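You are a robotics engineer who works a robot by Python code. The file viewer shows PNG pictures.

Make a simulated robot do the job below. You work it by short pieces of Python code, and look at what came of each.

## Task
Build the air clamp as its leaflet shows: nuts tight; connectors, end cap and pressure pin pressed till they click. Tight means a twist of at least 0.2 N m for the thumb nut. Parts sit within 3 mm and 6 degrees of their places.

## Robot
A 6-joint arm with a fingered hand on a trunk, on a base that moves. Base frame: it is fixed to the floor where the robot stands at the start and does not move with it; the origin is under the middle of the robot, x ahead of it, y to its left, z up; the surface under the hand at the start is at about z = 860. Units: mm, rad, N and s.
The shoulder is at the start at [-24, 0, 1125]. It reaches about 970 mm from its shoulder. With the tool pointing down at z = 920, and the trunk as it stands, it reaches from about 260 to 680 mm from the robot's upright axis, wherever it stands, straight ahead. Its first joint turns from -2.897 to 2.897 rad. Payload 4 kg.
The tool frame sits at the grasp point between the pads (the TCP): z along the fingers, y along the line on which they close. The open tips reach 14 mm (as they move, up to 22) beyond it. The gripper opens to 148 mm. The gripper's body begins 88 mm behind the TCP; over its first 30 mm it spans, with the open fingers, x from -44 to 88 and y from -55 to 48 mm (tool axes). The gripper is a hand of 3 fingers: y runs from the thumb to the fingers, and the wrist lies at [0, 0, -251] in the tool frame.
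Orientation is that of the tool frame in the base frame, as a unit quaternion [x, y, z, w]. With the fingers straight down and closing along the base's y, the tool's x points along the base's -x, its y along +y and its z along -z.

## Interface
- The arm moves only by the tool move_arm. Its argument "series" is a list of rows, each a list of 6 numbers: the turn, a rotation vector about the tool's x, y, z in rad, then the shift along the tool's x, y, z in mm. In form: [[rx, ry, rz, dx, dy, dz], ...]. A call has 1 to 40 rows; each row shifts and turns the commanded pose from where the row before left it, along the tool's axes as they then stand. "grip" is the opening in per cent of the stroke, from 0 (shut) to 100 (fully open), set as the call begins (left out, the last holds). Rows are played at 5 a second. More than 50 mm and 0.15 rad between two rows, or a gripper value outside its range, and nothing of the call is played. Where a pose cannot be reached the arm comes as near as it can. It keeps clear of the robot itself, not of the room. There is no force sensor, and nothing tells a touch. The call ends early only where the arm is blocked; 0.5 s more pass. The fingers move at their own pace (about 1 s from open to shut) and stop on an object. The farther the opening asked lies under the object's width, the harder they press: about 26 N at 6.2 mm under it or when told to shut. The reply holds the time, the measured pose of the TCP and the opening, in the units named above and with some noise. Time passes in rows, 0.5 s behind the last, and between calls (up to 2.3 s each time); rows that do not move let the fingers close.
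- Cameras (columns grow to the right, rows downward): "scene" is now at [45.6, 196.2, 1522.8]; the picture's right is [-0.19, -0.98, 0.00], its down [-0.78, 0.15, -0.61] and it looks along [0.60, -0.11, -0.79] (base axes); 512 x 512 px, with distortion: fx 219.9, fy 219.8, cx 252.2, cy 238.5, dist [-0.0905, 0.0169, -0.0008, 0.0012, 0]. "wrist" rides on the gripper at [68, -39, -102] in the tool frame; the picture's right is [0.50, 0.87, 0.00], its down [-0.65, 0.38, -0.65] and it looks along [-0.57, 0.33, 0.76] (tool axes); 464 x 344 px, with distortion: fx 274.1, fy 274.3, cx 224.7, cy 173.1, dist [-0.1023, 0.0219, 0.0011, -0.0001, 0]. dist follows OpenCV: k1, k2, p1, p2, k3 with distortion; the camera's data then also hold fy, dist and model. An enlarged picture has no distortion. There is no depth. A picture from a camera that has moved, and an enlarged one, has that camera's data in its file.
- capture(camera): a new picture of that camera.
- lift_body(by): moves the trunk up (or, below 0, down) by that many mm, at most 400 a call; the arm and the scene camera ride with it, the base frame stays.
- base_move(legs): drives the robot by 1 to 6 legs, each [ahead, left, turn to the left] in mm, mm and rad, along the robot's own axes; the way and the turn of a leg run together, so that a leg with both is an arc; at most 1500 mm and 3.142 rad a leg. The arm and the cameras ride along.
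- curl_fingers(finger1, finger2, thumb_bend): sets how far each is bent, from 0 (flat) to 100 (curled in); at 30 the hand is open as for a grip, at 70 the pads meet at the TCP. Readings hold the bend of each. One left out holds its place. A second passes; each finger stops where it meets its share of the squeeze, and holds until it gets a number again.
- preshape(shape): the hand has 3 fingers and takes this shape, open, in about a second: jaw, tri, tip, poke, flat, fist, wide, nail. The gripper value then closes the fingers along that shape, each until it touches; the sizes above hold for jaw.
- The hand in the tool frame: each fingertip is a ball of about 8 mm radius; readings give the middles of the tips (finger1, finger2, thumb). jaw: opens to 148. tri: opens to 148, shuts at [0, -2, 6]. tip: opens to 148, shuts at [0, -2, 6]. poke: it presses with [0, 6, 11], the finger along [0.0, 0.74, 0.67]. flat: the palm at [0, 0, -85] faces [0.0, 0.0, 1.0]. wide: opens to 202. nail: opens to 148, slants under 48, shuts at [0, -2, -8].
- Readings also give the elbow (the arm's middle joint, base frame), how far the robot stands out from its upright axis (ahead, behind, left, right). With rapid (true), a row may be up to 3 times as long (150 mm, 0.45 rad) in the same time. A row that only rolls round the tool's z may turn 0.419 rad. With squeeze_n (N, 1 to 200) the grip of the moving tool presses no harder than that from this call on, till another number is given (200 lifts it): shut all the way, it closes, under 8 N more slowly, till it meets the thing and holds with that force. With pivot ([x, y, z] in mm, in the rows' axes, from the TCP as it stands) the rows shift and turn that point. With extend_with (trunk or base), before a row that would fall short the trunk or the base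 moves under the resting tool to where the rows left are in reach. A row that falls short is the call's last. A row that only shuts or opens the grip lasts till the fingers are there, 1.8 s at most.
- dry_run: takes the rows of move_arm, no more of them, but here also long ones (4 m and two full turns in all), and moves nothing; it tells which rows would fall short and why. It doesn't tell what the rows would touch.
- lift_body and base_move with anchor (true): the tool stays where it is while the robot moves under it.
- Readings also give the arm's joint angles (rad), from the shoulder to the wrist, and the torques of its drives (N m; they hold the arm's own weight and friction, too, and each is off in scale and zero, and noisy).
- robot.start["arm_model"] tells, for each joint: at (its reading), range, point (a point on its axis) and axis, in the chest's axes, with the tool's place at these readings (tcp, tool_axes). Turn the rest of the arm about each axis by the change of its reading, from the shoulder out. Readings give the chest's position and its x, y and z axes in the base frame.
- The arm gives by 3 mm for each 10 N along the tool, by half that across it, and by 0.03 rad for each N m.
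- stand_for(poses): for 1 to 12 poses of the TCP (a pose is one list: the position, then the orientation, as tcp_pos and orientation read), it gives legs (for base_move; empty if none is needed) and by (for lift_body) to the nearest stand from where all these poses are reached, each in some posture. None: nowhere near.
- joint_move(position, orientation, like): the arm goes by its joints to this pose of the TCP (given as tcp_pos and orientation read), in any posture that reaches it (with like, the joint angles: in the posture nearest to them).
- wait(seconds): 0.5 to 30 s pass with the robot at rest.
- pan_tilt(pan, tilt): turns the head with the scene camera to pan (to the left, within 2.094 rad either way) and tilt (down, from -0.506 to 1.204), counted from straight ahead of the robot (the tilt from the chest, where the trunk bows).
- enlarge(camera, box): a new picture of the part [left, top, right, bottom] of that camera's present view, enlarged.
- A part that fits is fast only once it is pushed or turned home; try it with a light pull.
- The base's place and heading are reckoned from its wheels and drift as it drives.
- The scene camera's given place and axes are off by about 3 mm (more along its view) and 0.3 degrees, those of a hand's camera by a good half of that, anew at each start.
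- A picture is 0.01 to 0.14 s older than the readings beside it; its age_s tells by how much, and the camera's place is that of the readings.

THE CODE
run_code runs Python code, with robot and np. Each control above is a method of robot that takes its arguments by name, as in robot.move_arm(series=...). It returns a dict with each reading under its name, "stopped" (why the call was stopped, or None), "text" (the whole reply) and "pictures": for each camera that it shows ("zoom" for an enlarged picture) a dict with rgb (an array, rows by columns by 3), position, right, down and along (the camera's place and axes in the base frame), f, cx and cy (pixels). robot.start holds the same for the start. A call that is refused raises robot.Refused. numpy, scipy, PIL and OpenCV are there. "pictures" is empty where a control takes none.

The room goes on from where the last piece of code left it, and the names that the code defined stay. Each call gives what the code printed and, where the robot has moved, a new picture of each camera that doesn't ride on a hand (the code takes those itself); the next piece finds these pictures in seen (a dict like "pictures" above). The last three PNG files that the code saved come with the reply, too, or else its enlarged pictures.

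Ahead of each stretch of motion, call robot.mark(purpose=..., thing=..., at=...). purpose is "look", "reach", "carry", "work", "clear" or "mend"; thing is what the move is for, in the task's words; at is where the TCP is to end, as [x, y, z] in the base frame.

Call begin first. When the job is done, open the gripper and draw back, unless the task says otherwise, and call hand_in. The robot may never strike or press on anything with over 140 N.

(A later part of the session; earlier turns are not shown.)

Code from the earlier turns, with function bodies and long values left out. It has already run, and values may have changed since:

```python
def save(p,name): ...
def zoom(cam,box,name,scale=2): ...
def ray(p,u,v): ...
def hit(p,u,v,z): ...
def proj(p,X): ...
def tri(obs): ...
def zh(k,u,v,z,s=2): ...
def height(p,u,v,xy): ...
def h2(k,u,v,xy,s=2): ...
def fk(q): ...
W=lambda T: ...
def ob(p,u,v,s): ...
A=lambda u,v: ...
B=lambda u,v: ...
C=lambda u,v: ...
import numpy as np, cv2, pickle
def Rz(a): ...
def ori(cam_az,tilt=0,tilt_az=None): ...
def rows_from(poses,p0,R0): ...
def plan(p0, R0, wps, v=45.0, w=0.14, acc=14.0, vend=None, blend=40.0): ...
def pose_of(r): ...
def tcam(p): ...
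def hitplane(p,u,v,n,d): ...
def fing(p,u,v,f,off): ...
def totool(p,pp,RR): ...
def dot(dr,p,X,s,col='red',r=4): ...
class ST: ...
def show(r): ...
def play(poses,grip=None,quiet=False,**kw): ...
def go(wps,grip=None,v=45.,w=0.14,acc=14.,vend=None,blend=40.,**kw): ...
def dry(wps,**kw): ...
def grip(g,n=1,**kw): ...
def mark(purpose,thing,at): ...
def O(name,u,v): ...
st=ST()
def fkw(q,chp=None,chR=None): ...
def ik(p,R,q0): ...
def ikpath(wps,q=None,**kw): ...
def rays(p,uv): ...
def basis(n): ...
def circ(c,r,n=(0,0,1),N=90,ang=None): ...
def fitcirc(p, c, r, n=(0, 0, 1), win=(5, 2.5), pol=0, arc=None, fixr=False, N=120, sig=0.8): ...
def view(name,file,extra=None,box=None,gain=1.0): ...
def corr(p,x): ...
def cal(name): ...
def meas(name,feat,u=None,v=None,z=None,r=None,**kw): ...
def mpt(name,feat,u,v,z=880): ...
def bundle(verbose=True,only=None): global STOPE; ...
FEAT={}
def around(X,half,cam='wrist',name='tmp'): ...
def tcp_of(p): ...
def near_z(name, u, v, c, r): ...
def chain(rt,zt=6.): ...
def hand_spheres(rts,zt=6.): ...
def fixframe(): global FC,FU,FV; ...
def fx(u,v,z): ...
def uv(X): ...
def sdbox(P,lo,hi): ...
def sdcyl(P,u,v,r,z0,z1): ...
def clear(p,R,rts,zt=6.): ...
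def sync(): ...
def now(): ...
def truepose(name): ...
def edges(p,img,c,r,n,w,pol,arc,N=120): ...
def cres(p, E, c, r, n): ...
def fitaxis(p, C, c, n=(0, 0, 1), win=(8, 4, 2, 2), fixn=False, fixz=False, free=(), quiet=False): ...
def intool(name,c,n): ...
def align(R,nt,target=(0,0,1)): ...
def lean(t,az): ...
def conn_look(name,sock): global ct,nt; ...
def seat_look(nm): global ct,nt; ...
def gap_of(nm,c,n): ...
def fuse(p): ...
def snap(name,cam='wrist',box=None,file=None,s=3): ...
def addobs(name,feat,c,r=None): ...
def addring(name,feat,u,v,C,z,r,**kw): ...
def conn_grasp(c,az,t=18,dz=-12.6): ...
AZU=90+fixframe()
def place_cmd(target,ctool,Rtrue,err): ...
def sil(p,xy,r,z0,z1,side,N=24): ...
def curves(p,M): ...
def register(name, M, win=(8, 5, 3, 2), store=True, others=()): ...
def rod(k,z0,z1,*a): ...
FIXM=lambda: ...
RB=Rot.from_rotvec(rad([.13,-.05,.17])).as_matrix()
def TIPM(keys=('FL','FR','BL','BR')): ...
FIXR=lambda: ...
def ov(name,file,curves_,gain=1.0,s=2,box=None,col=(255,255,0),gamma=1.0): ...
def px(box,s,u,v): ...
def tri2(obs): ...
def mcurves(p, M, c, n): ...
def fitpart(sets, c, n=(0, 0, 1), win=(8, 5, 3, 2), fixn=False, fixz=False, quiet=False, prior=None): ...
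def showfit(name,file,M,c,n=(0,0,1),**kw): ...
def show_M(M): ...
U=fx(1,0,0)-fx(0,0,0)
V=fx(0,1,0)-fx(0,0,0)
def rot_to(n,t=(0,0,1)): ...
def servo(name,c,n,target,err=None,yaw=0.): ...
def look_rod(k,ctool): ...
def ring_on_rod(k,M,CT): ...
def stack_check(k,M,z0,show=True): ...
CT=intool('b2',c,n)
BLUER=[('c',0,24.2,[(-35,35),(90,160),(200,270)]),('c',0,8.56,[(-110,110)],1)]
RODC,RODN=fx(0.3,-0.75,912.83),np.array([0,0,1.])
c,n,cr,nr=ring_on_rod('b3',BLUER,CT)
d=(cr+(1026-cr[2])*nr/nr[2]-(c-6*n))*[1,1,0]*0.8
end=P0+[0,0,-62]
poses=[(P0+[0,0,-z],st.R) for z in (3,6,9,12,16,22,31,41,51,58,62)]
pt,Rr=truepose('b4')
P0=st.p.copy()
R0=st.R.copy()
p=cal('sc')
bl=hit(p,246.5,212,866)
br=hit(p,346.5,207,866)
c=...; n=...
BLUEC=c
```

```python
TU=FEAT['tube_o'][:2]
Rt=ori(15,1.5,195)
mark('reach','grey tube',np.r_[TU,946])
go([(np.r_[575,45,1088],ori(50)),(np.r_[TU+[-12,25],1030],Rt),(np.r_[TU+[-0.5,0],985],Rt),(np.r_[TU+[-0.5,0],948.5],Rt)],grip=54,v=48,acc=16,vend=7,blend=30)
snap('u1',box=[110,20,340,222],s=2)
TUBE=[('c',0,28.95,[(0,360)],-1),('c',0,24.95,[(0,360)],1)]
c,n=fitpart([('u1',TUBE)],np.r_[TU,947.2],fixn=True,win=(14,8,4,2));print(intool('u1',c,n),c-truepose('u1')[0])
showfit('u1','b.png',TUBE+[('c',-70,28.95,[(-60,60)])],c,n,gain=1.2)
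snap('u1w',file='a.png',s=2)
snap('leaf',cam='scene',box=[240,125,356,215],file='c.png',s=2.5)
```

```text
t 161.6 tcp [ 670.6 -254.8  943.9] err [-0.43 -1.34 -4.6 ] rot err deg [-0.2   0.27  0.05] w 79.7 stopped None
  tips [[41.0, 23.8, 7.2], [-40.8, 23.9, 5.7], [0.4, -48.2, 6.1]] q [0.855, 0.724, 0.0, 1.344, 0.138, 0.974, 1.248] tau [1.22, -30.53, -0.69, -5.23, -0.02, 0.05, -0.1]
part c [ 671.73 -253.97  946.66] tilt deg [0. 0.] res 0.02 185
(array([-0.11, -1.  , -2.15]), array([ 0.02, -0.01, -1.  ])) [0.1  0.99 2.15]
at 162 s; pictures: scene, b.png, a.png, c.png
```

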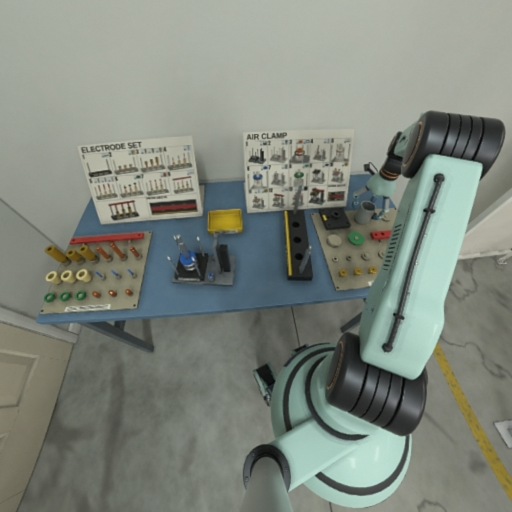

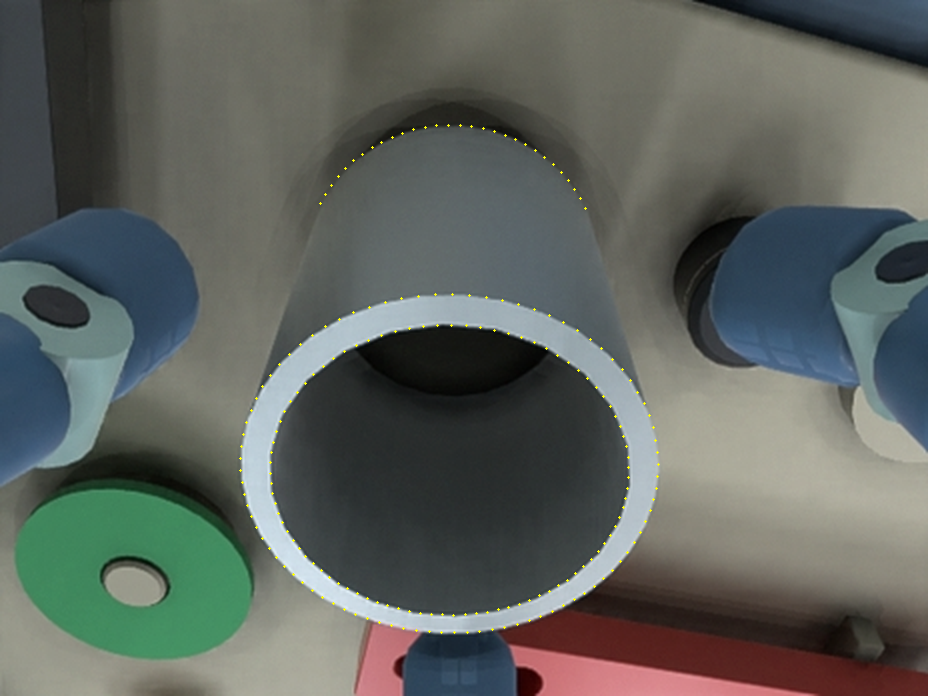

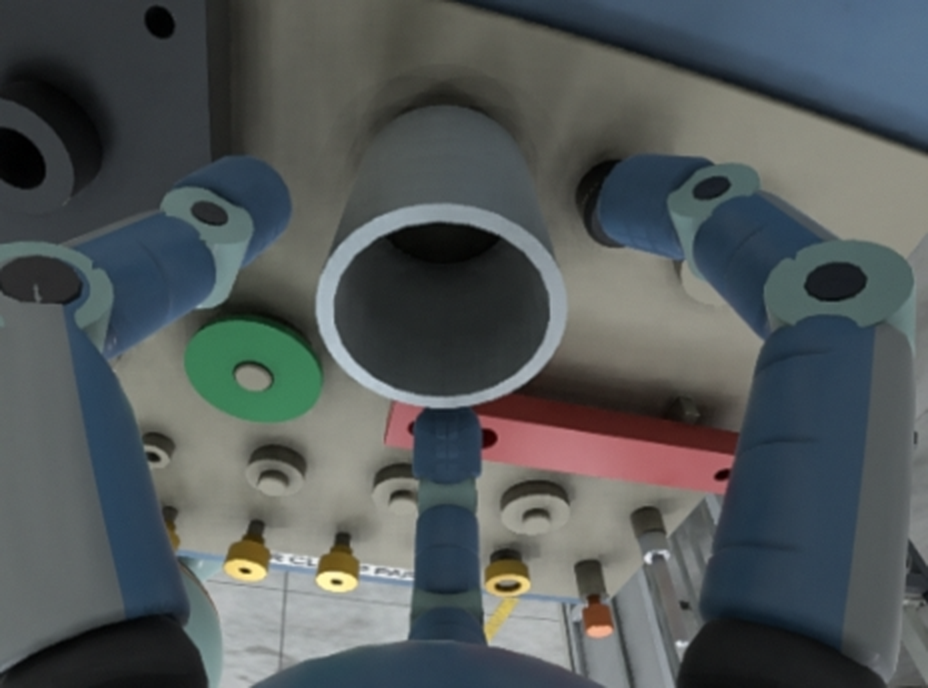

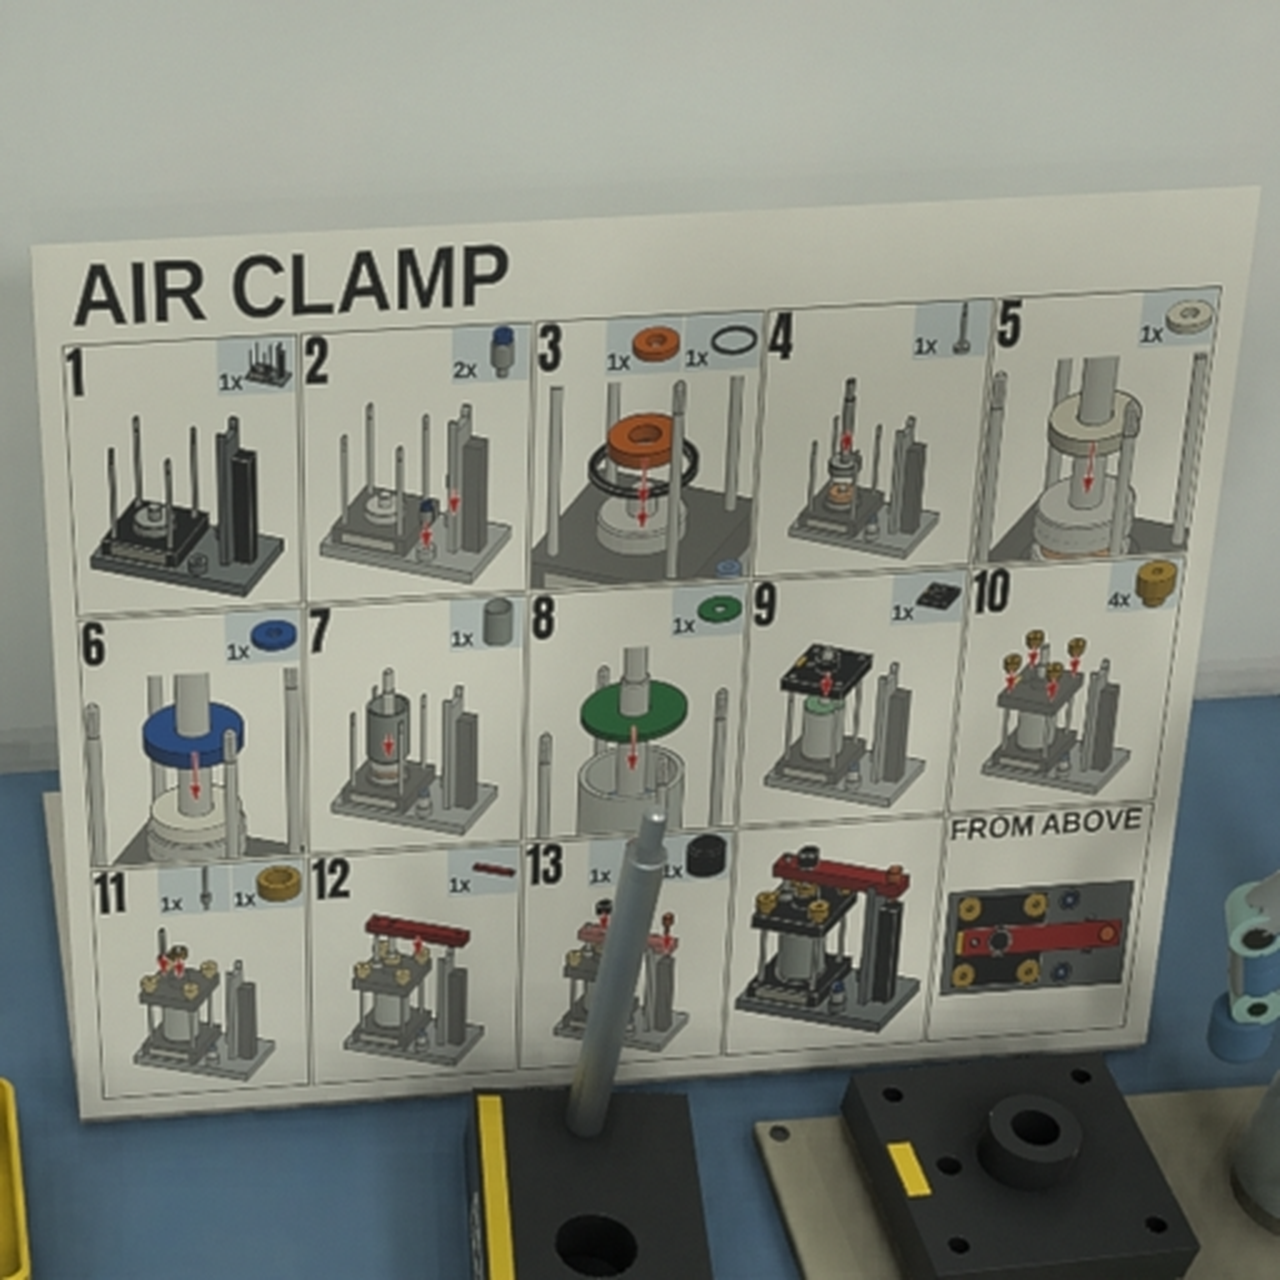

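```python
pg=st.p+[0.1,0.9,0.9]
play([(pg,Rt)]*5,grip=0,squeeze_n=20)
snap('u2',box=[110,20,340,222],s=2)
TUBEH=[('c',0,28.95,[(-40,40),(80,160),(200,280)],-1),('c',0,24.95,[(0,360)],1),('c',-70,28.95,[(-55,55)]),('c',-70,24.95,[(145,215)])]
c,n=fitpart([('u2',TUBEH)],np.r_[TU,947.2],win=(8,4,2,2));CT=intool('u2',c,n);print(CT)
showfit('u2','b.png',TUBEH,c,n,gain=1.2)
```

```text
t 163.0 tcp [ 671.3 -253.5  946.4] err [ 0.17 -0.94 -3.  ] rot err deg [-0.2   0.27  0.05] w 51.9 stopped None
  tips [[31.9, 17.2, 5.8], [-28.9, 16.7, 5.6], [0.0, -32.2, 5.6]] q [0.853, 0.719, 0.0, 1.351, 0.138, 0.974, 1.248] tau [1.51, -29.68, -0.47, -5.67, -0.08, 0.02, -0.09]
part c [ 672.34 -254.57  947.22] tilt deg [ 0.15 -0.32] res 0.01 186
(array([ 1.4 ,  0.59, -0.29]), array([ 0.02, -0.  , -1.  ]))
at 163 s; pictures: scene, b.png
```

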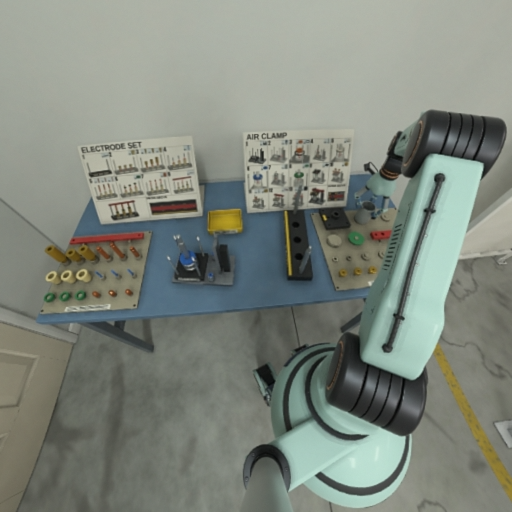

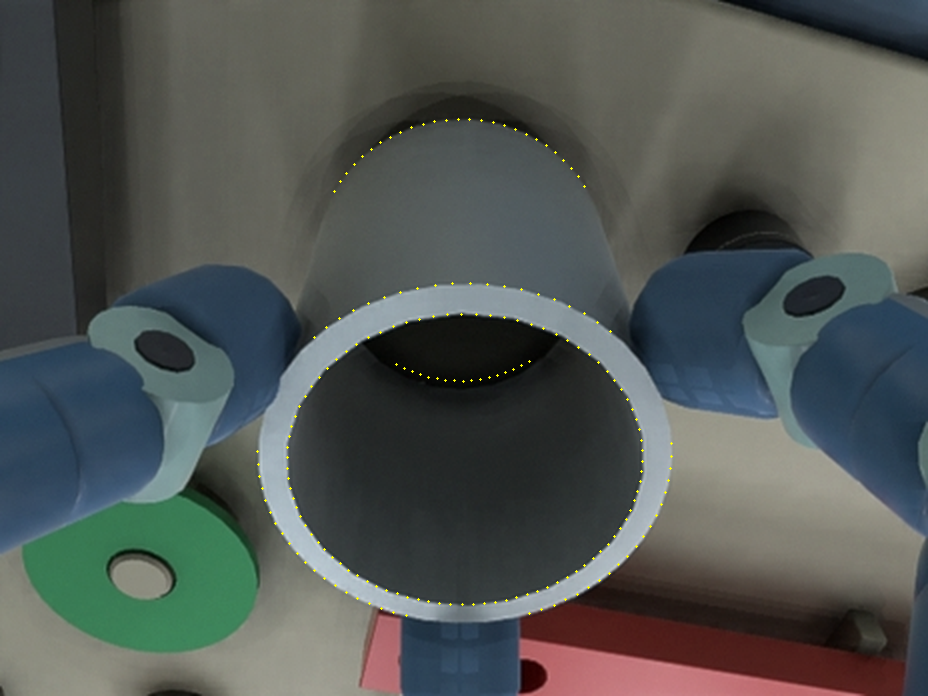

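```python
Rf0=ori(AZU,1.5,AZU+180);Rf0=rot_to(Rf0@CT[1])@Rf0;Rf=RB@Rf0
tgt=np.r_[BLUEC[:2],1039]-Rf0@CT[0]-[0.2,-0.2,-2.3]
mark('carry','grey tube',tgt)
P0=st.p.copy()
poses=[(P0+[0,0,3],Rt),(P0+[0,0,9],Rt)]
poses+=plan(poses[-1][0],Rt,[(P0+[0,0,60],Rt),(np.r_[590,-110,1120],ori(40)),(np.r_[575,150,1142],ori(65)),(np.r_[tgt[:2],1150],Rf),(tgt,Rf)],v=46,acc=12,vend=7,blend=22)
for p_,R_ in poses:
    if np.linalg.norm(p_[:2]-tgt[:2])<130: print(uv(p_).round(0),end=' ')
print(len(poses))
play(poses)
snap('u3',box=[110,20,340,222],s=2,file='a.png')
snap('u3f',box=[100,10,360,205],file='b.png',s=2)
```

```text
[ 111.   47. 1146.] [  71.   29. 1148.] [  30.   11. 1149.] [   2.   -2. 1140.] [   0.   -3. 1109.] [   0.   -3. 1082.] [   0.   -3. 1061.] [   0.   -3. 1048.] [   0.   -3. 1041.] 26
t 168.6 tcp [ 496.2  396.6 1038.7] err [-1.46 -0.52 -2.29] rot err deg [-0.07  0.12 -0.19] w 52.1 stopped None
  tips [[29.5, 16.5, 5.0], [-28.0, 16.9, 5.3], [-0.3, -32.0, 5.9]] q [-0.461, 0.333, 0.0, 1.693, -0.061, 0.974, 1.473] tau [-0.56, -23.4, -0.53, -5.52, -0.02, 0.03, -0.17]
at 169 s; pictures: scene, a.png, b.png
```

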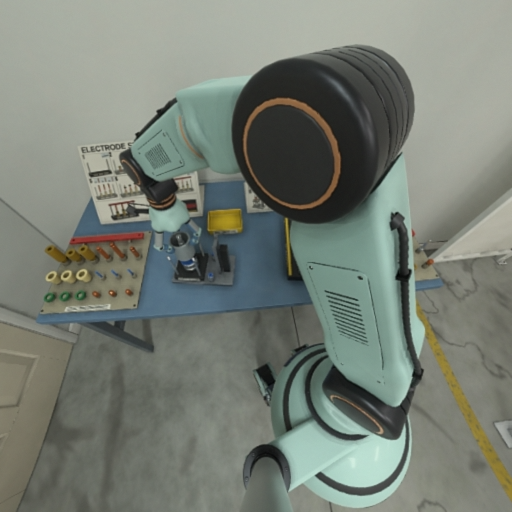

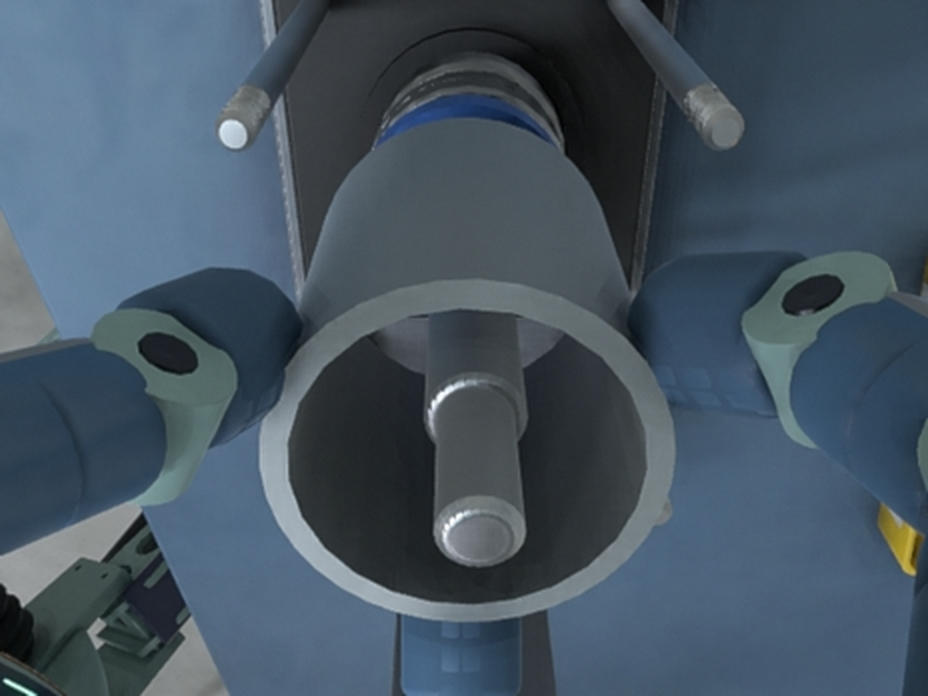

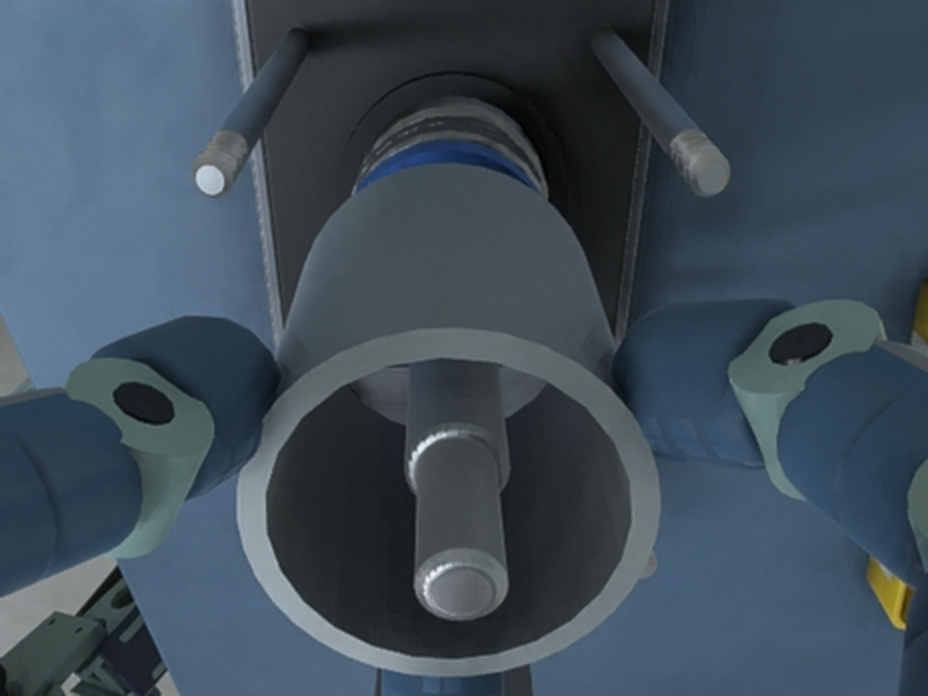

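```python
TUBER=[('c',0,28.95,[(-40,40),(80,160),(200,280)]),('c',0,24.95,[(-140,140)],1),('c',-70,28.95,[(-60,60)]),('s',28.95,-62,-30)]
Mtube=TIPM(('FL','BL'))+[rod('FL',900,980),rod('BL',900,980),('arc',fx(0,0,897),29.72,AZU-50,AZU+50)]
def look_tube(k,CT,new=True,M=None):
    if new: snap(k,box=[110,20,340,222],s=2);snap(k+'f',box=[100,10,360,205],s=2)
    register(k+'f',Mtube if M is None else M,win=(6,4,2,2))
    pt,Rr=truepose(k);c,n=fitpart([(k,TUBER),(k+'f',TUBER)],pt+Rr@CT[0],Rr@CT[1],win=(6,4,2,2))
    print('top',uv(c),'bottom',uv(c-70*n),'tool',intool(k,c,n),'err',pt-st.p);return c,n
c,n=look_tube('u3',CT,False);CT=intool('u3',c,n)
snap('u3z',box=[190,25,280,92],s=2)
Mb=[('c',0,24.3,[(-40,40)]),('c',-8,24.3,[(-55,55)])]
cb,_=fitpart([('u3z',Mb)],BLUEC,fixn=True,fixz=True,win=(8,5,3));print('blue',uv(cb))
ov('u3z','a.png',[X for X,_,_ in mcurves(cal('u3z'),Mb,cb,np.array([0,0,1.]))]+[X for X,_,_ in mcurves(cal('u3z'),TUBER,c,n)],gain=1.6)
showfit('u3','b.png',TUBER,c,n,gain=1.3)
```

```text
reg [-0.62  0.11  0.99 -0.52 -0.19 -0.02] res 0.24 153
part c [ 498.22  397.73 1038.97] tilt deg [-0.35  0.22] res 0.23 413
top [  -0.47   -2.29 1038.97] bottom [ -0.26  -1.83 968.98] tool (array([ 2.25,  0.37, -0.8 ]), array([ 0.02, -0.01, -1.  ])) err [-1.08 -0.95 -2.86]
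part c [499.26 397.46 942.8 ] tilt deg [0. 0.] res 0.05 52
blue [ -0.33  -1.23 942.8 ]
at 169 s; pictures: a.png, b.png
```

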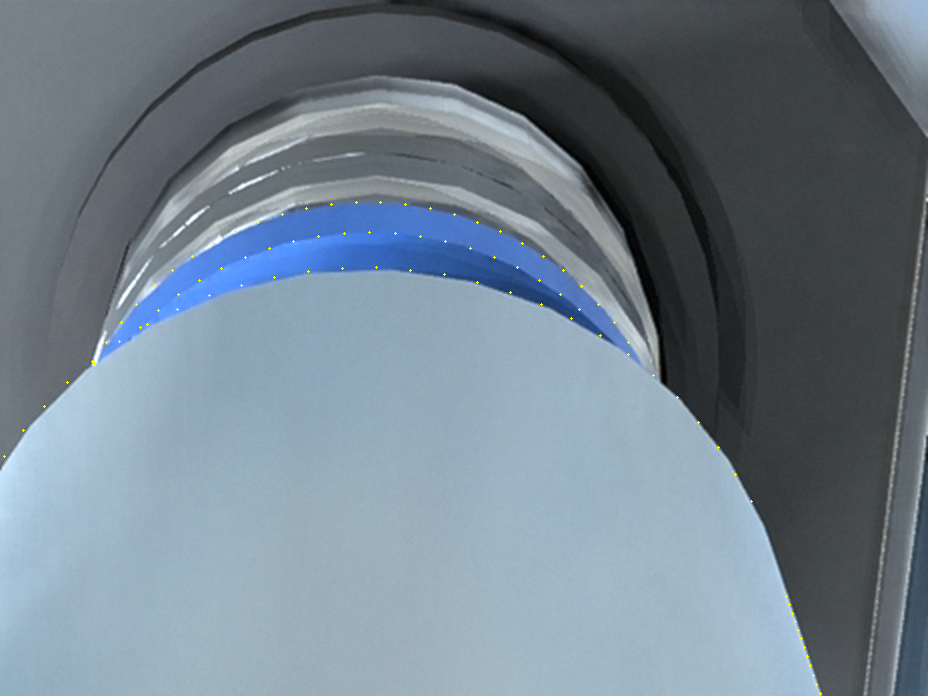

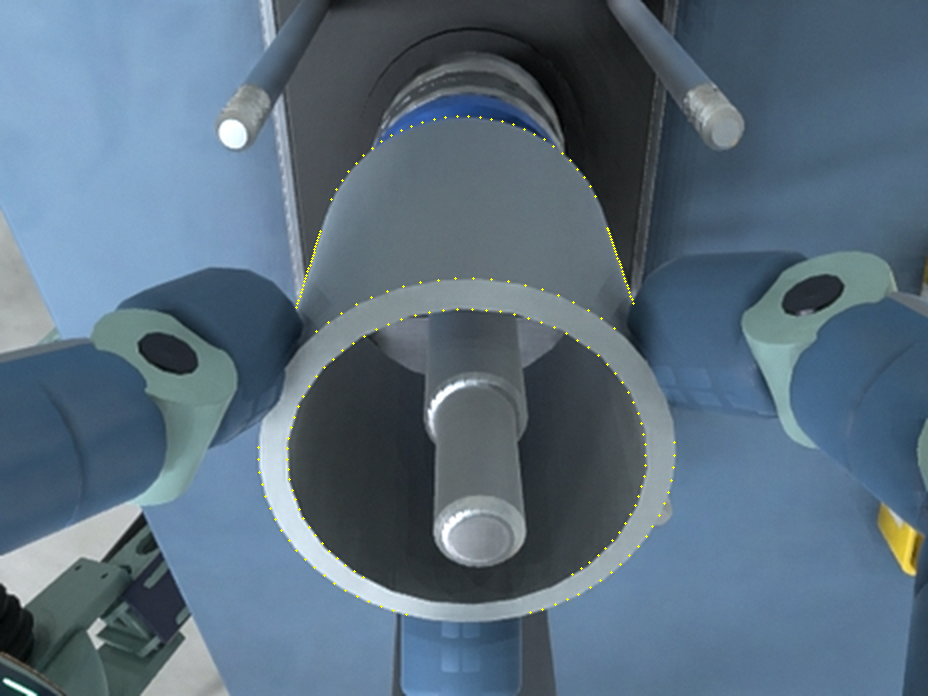

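```python
BLUEC=fx(-0.35,-1.2,942.8)
pc,Rc=servo('u3',c-70*n,n,np.r_[BLUEC[:2],945.3],err=(-0.4,-0.5,-2.6))
mark('carry','grey tube',pc)
go([(pc+[0,0,10],Rc),(pc,Rc)],v=8,acc=5,vend=3,blend=4)
c,n=look_tube('u4',CT)
showfit('u4','b.png',TUBER,c,n,gain=1.3)
```

```text
t 169.8 tcp [ 497.3  396.1 1013.6] err [-0.75 -0.31 -3.45] rot err deg [ 0.22  0.29 -0.18] w 52.1 stopped None
  tips [[29.5, 16.5, 5.0], [-28.0, 16.9, 5.3], [-0.3, -32.0, 5.9]] q [-0.449, 0.365, 0.0, 1.723, -0.045, 0.915, 1.456] tau [-0.74, -24.52, -0.47, -5.59, -0.09, 0.05, -0.17]
reg [-0.43 -0.13  0.64 -0.37  0.04 -0.03] res 0.24 153
part c [ 498.91  396.8  1014.27] tilt deg [ 0.24 -0.26] res 0.23 419
top [   0.37   -1.5  1014.27] bottom [  0.09  -1.82 944.27] tool (array([ 2.27,  0.36, -0.83]), array([ 0.02, -0.01, -1.  ])) err [-0.79 -1.19 -3.66]
at 170 s; pictures: scene, b.png
```

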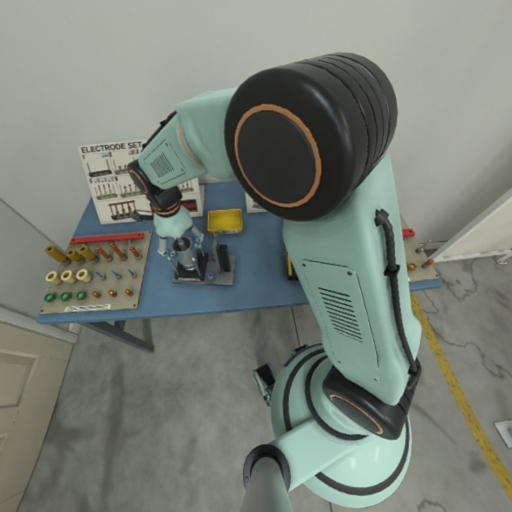

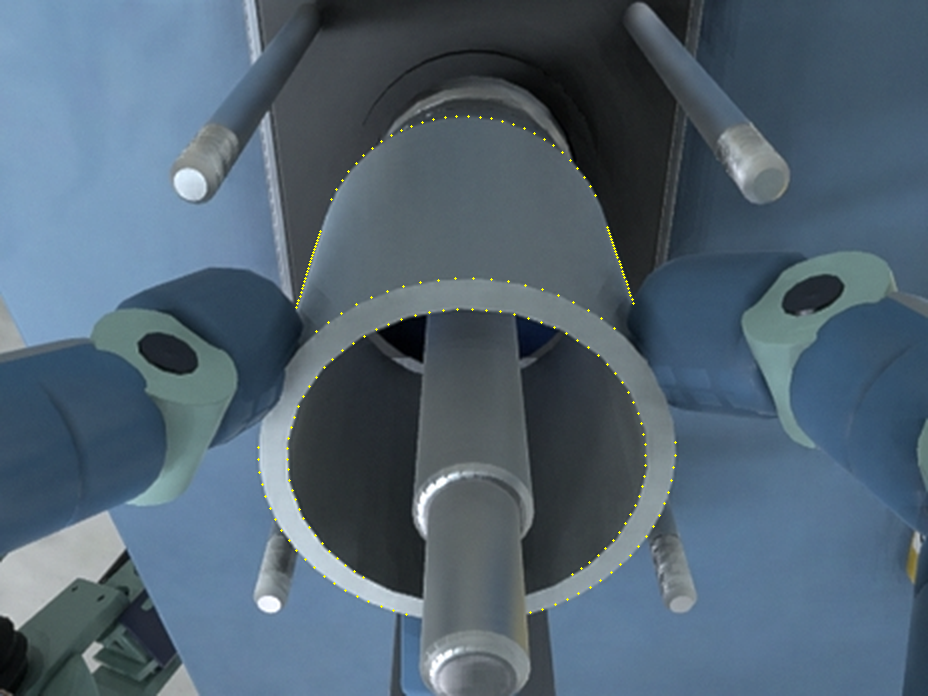

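```python
snap('u4z',box=[190,98,260,150],s=2)
Mi=[('c',0,24.95,[(135,158),(202,225)])];Mb2=[('c',0,24.3,[(140,158),(202,220)],1)]
ci,_=fitpart([('u4z',Mi)],c-70*n,n,fixn=True,fixz=True,win=(6,4,3));print('tube inner',uv(ci))
cb,_=fitpart([('u4z',Mb2)],BLUEC,fixn=True,fixz=True,win=(6,4,3));print('blue',uv(cb))
ov('u4z','a.png',[X for X,_,_ in mcurves(cal('u4z'),Mb2,cb,np.array([0,0,1.]))]+[X for X,_,_ in mcurves(cal('u4z'),Mi,ci,n)],gain=1.8)
```

```text
part c [498.76 396.77 944.27] tilt deg [ 0.24 -0.26] res 0.03 16
tube inner [  0.41  -1.65 944.27]
part c [499.3  397.64 942.8 ] tilt deg [0. 0.] res 0.11 16
blue [ -0.51  -1.22 942.8 ]
at 170 s; pictures: a.png
```

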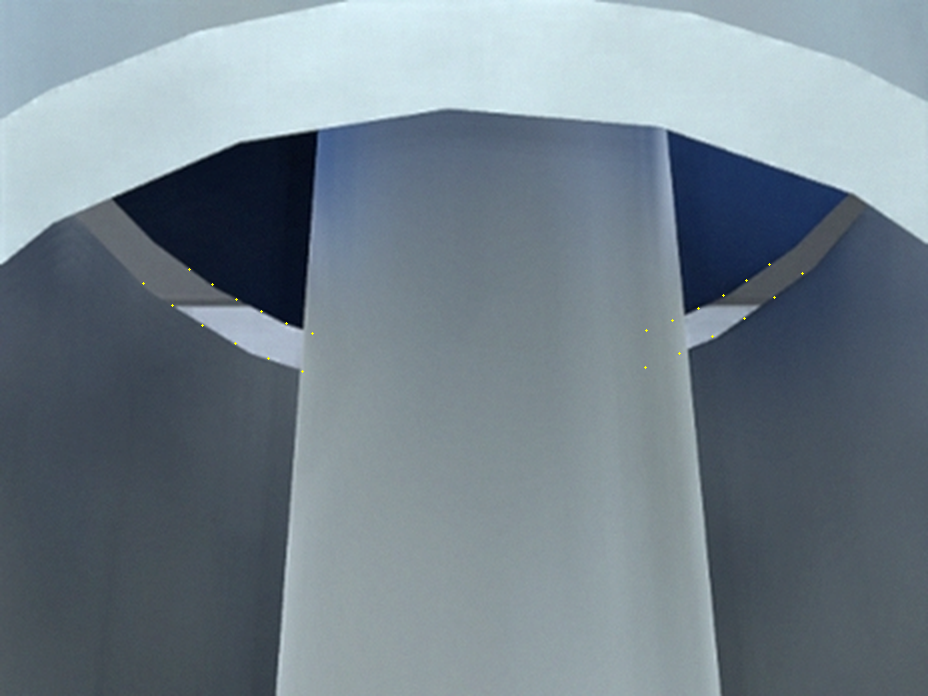

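```python
P0=st.p-0.6*U+0.6*V
mark('carry','grey tube',P0+[0,0,-4.5])
play([(P0,st.R),(P0+[0,0,-1],st.R),(P0+[0,0,-2.5],st.R),(P0+[0,0,-4.5],st.R)])
c,n=look_tube('u5',CT)
snap('u5z',box=[190,98,260,150],s=2,file='a.png')
```

```text
t 171.1 tcp [ 498.2  397.1 1009.3] err [-0.52  0.16 -3.25] rot err deg [ 0.27  0.18 -0.08] w 52.1 stopped None
  tips [[30.7, 16.9, 5.1], [-28.0, 16.9, 5.3], [-0.3, -32.0, 5.9]] q [-0.45, 0.37, 0.0, 1.723, -0.045, 0.908, 1.457] tau [-0.52, -23.23, -0.48, -5.6, -0.03, -0.02, -0.1]
reg [-0.47  0.83  0.58 -0.6  -0.1  -0.05] res 0.25 152
part c [ 498.91  397.79 1010.93] tilt deg [ 0.12 -0.39] res 0.03 409
top [  -0.61   -1.62 1010.93] bottom [ -1.06  -1.81 940.93] tool (array([ 2.3 ,  0.27, -0.83]), array([ 0.02, -0.01, -1.  ])) err [-1.4 -0.8 -2.5]
at 171 s; pictures: scene, a.png
```

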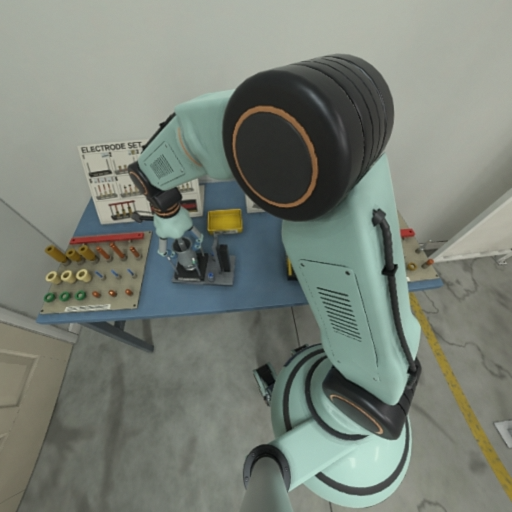

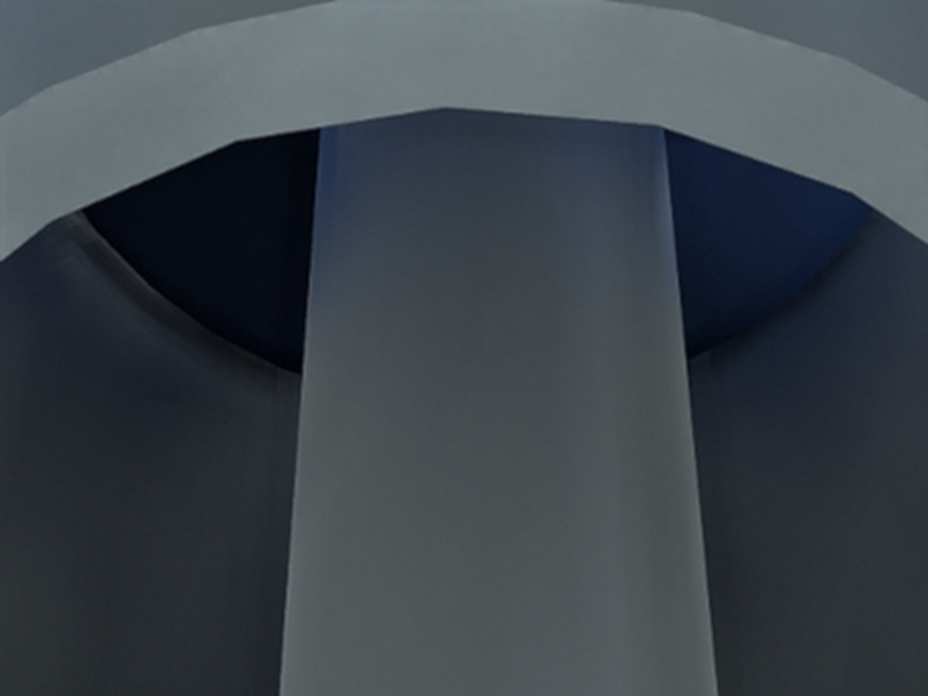

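```python
P0=st.p.copy();d=(fx(0,-0.2,0)-(c-70*n))*[1,1,0]*0.85
poses=[(P0+d*f+[0,0,-z],st.R) for f,z in ((.25,3),(.5,7),(.7,11),(.8,14),(.9,18),(1,23),(1,28),(1,31.5),(1,33.3))]
mark('carry','grey tube',poses[-1][0])
play(poses)
c,n=look_tube('u6',CT,M=TIPM(('FL','BL'))+[rod('FL',900,980),rod('BL',900,980)])
showfit('u6','b.png',TUBER,c,n,gain=1.3)
snap('u6w',file='a.png',s=2)
```

```text
t 173.2 tcp [498.8 398.4 976.6] err [-1.17  2.53 -2.65] rot err deg [ 0.17  0.39 -0.18] w 52.1 stopped None
  tips [[30.7, 16.9, 5.1], [-28.5, 16.0, 5.1], [-0.2, -32.3, 5.8]] q [-0.443, 0.422, 0.0, 1.747, -0.047, 0.833, 1.456] tau [-0.59, -24.77, -0.43, -5.37, -0.07, -0.12, -0.19]
reg [ 0.07  0.22  0.96 -0.14  0.01  0.06] res 0.23 131
part c [500.63 397.99 977.22] tilt deg [ 0.38 -0.24] res 0.00 421
top [ -1.02   0.07 977.22] bottom [ -1.26  -0.42 907.22] tool (array([ 2.28,  0.26, -0.83]), array([ 0.02, -0.01, -1.  ])) err [-0.92  0.47 -2.91]
at 173 s; pictures: scene, b.png, a.png
```

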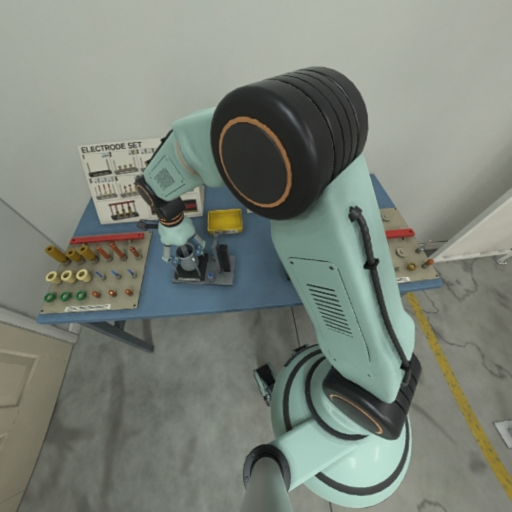

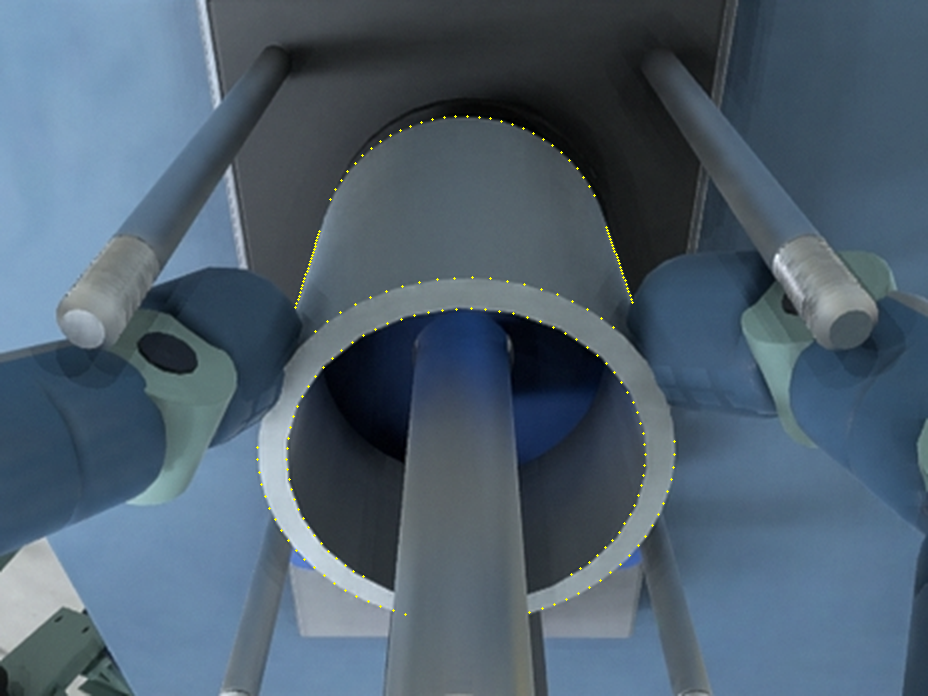

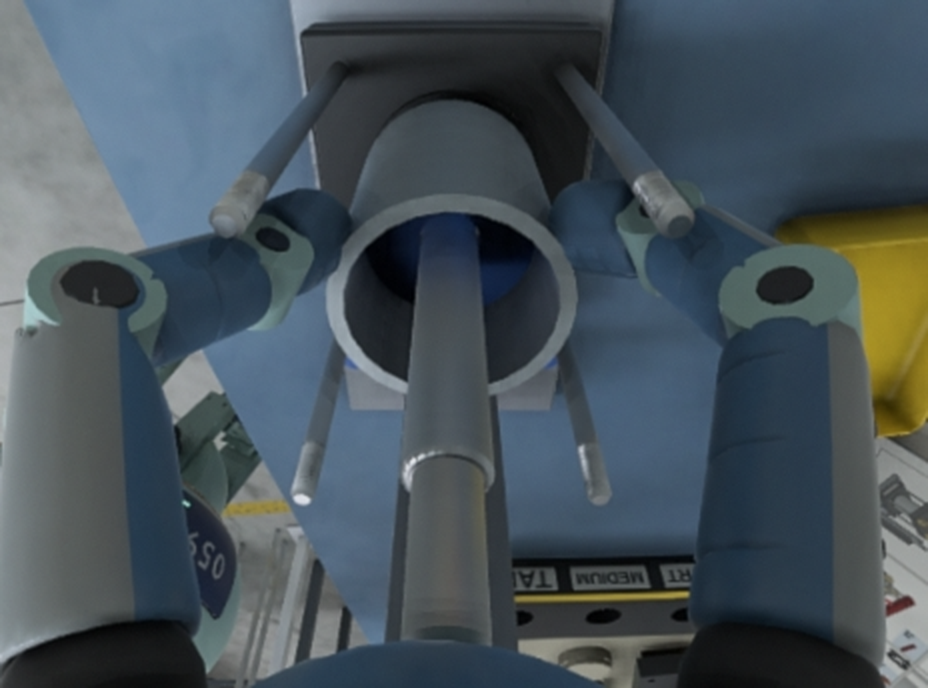

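```python
P0=st.p+1.0*U+0.3*V
mark('carry','grey tube',P0+[0,0,-6.3])
play([(P0+[0,0,-0.5],st.R),(P0+[0,0,-2.3],st.R),(P0+[0,0,-4.3],st.R),(P0+[0,0,-6.3],st.R)])
c,n=look_tube('u7',CT,M=TIPM(('FL','BL'))+[rod('FL',900,980),rod('BL',900,980)])
showfit('u7','b.png',TUBER,c,n,gain=1.3)
```

```text
t 174.5 tcp [499.3 396.8 970.2] err [-0.85  1.95 -2.75] rot err deg [ 0.17  0.39 -0.18] w 51.6 stopped None
  tips [[29.3, 16.6, 5.1], [-28.5, 16.0, 5.1], [-0.2, -32.3, 5.8]] q [-0.44, 0.431, 0.0, 1.754, -0.047, 0.815, 1.452] tau [-0.76, -23.99, -0.42, -5.29, -0.15, -0.12, -0.09]
reg [ 0.1   0.46  1.41 -0.08 -0.04  0.07] res 0.23 126
part c [501.27 396.68 970.62] tilt deg [ 0.38 -0.38] res 0.02 419
top [  0.2    0.86 970.62] bottom [ -0.21   0.34 900.62] tool (array([ 2.21,  0.23, -0.79]), array([ 0.02, -0.01, -1.  ])) err [-0.39  0.23 -3.17]
at 174 s; pictures: scene, b.png
```

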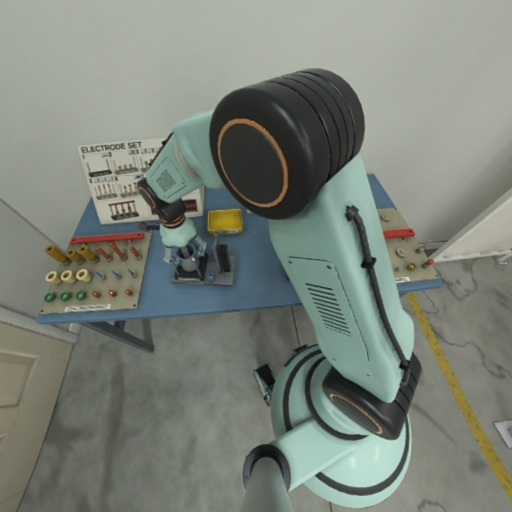

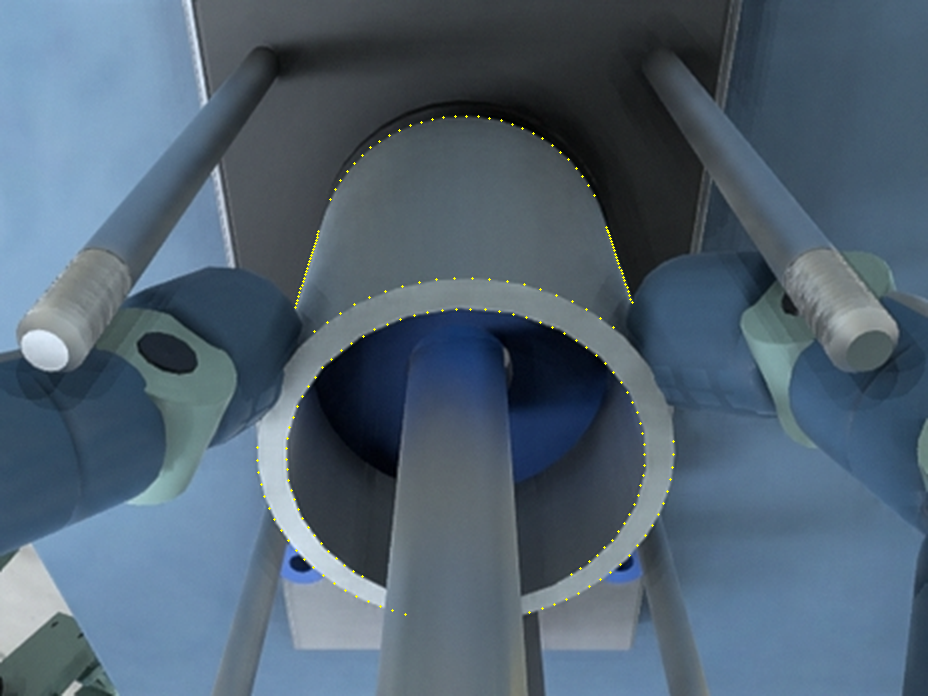

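```python
P0=st.p.copy();R0=st.R.copy()
mark('clear','grey tube',np.r_[P0[:2],1088])
play([(P0,R0)]*2+plan(P0,R0,[(np.r_[P0[:2],1088],R0)],v=30,acc=10,vend=20),grip=50)
snap('u8',box=[100,10,360,205],file='a.png',s=2)
register('u8',TIPM()+[rod('FL',930,980),rod('BL',930,980)],win=(6,4,2,2))
TUBES=[('c',0,28.95,[(-150,150)],-1),('c',0,24.95,[(-150,150)],1),('c',-70,28.95,[(-55,55)])]
c,n=fitpart([('u8',TUBES)],fx(0,0,967),win=(8,4,2,2));print('tube top',uv(c))
cr,nr=fitpart([('u8',[('s',8,60,100),('c',137.7,6,[(0,360)]),('c',109.9,8,[(-100,100)])])],RODC,RODN,win=(5,3,2,2),fixz=True);print('rod tip',uv(cr+140*nr),'bottom',uv(cr))
showfit('u8','a.png',TUBES,c,n,gain=1.3)
```

```text
t 177.3 tcp [ 499.   395.  1084.2] err [-1.15  0.15 -3.8 ] rot err deg [ 0.12  0.23 -0.07] w 73.7 stopped None
  tips [[39.0, 21.6, 5.1], [-38.4, 21.7, 6.3], [0.4, -44.7, 6.3]] q [-0.454, 0.288, 0.0, 1.625, -0.042, 1.089, 1.452] tau [-0.78, -21.28, -0.45, -5.9, -0.03, 0.19, -0.13]
reg [-0.21 -0.04  0.33 -0.01  0.09 -0.02] res 0.22 150
part c [500.71 397.51 966.61] tilt deg [-0.02  0.2 ] res 0.01 182
tube top [ -0.55   0.21 966.61]
part c [499.77 397.02 912.83] tilt deg [-0.    0.03] res 0.22 163
rod tip [  -0.02   -0.68 1052.83] bottom [  0.04  -0.67 912.83]
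at 177 s; pictures: scene, a.png
```

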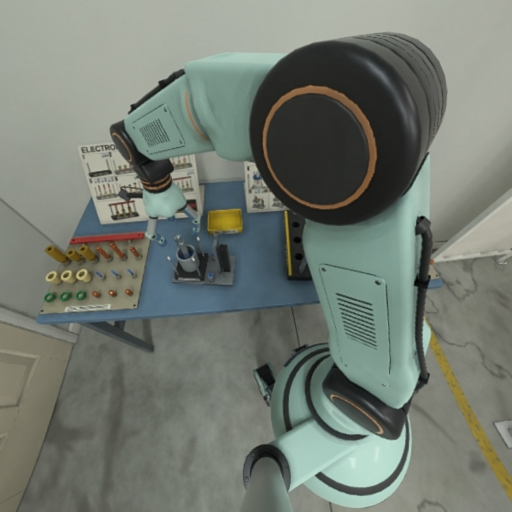

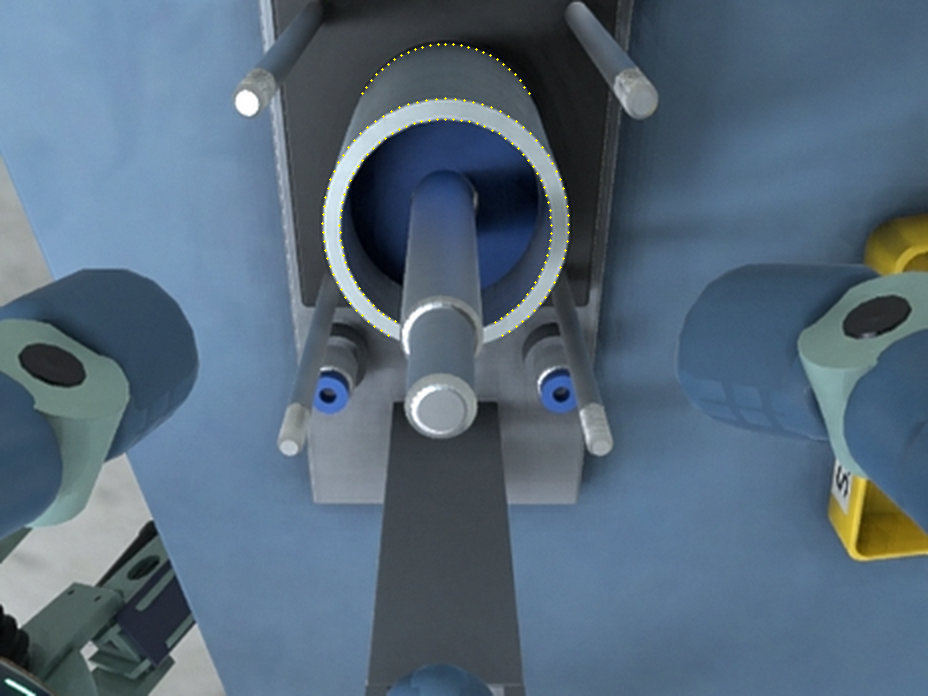

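```python
GR=FEAT['green_o'][:2]
Rt=ori(0,1.2,180)
mark('reach','green gasket',np.r_[GR,885.3])
go([(np.r_[570,45,1085],ori(45)),(np.r_[GR+[0,25],1010],Rt),(np.r_[GR+[0,0.3],950],Rt),(np.r_[GR+[0,0.3],888.3],Rt)],grip=50,v=48,acc=16,vend=7,blend=30)
snap('g1',box=[110,40,340,222],s=2)
GREEN=[('c',0,28.95,[(0,360)]),('c',0,8.76,[(0,360)],1)]
c,n=fitpart([('g1',GREEN)],np.r_[GR,881.2],fixn=True,win=(14,8,4,2));print(intool('g1',c,n),c-truepose('g1')[0])
showfit('g1','b.png',GREEN,c,n,gain=1.2)
snap('g1w',file='a.png',s=2)
```

```text
t 181.7 tcp [ 574.5 -196.5  886.7] err [-0.74 -1.21 -1.6 ] rot err deg [0.09 0.23 0.34] w 73.7 stopped None
  tips [[39.0, 21.6, 5.1], [-38.4, 21.7, 6.3], [0.4, -44.7, 6.3]] q [0.831, 0.581, 0.0, 1.848, 0.187, 0.618, 1.452] tau [0.84, -25.7, -0.65, -3.8, 0.05, 0.08, -0.11]
part c [ 574.79 -195.84  881.35] tilt deg [0. 0.] res 0.28 185
(array([-0.13,  0.24,  5.19]), array([ 0.01, -0.01, -1.  ])) [-0.15 -0.13 -5.19]
at 182 s; pictures: scene, b.png, a.png
```

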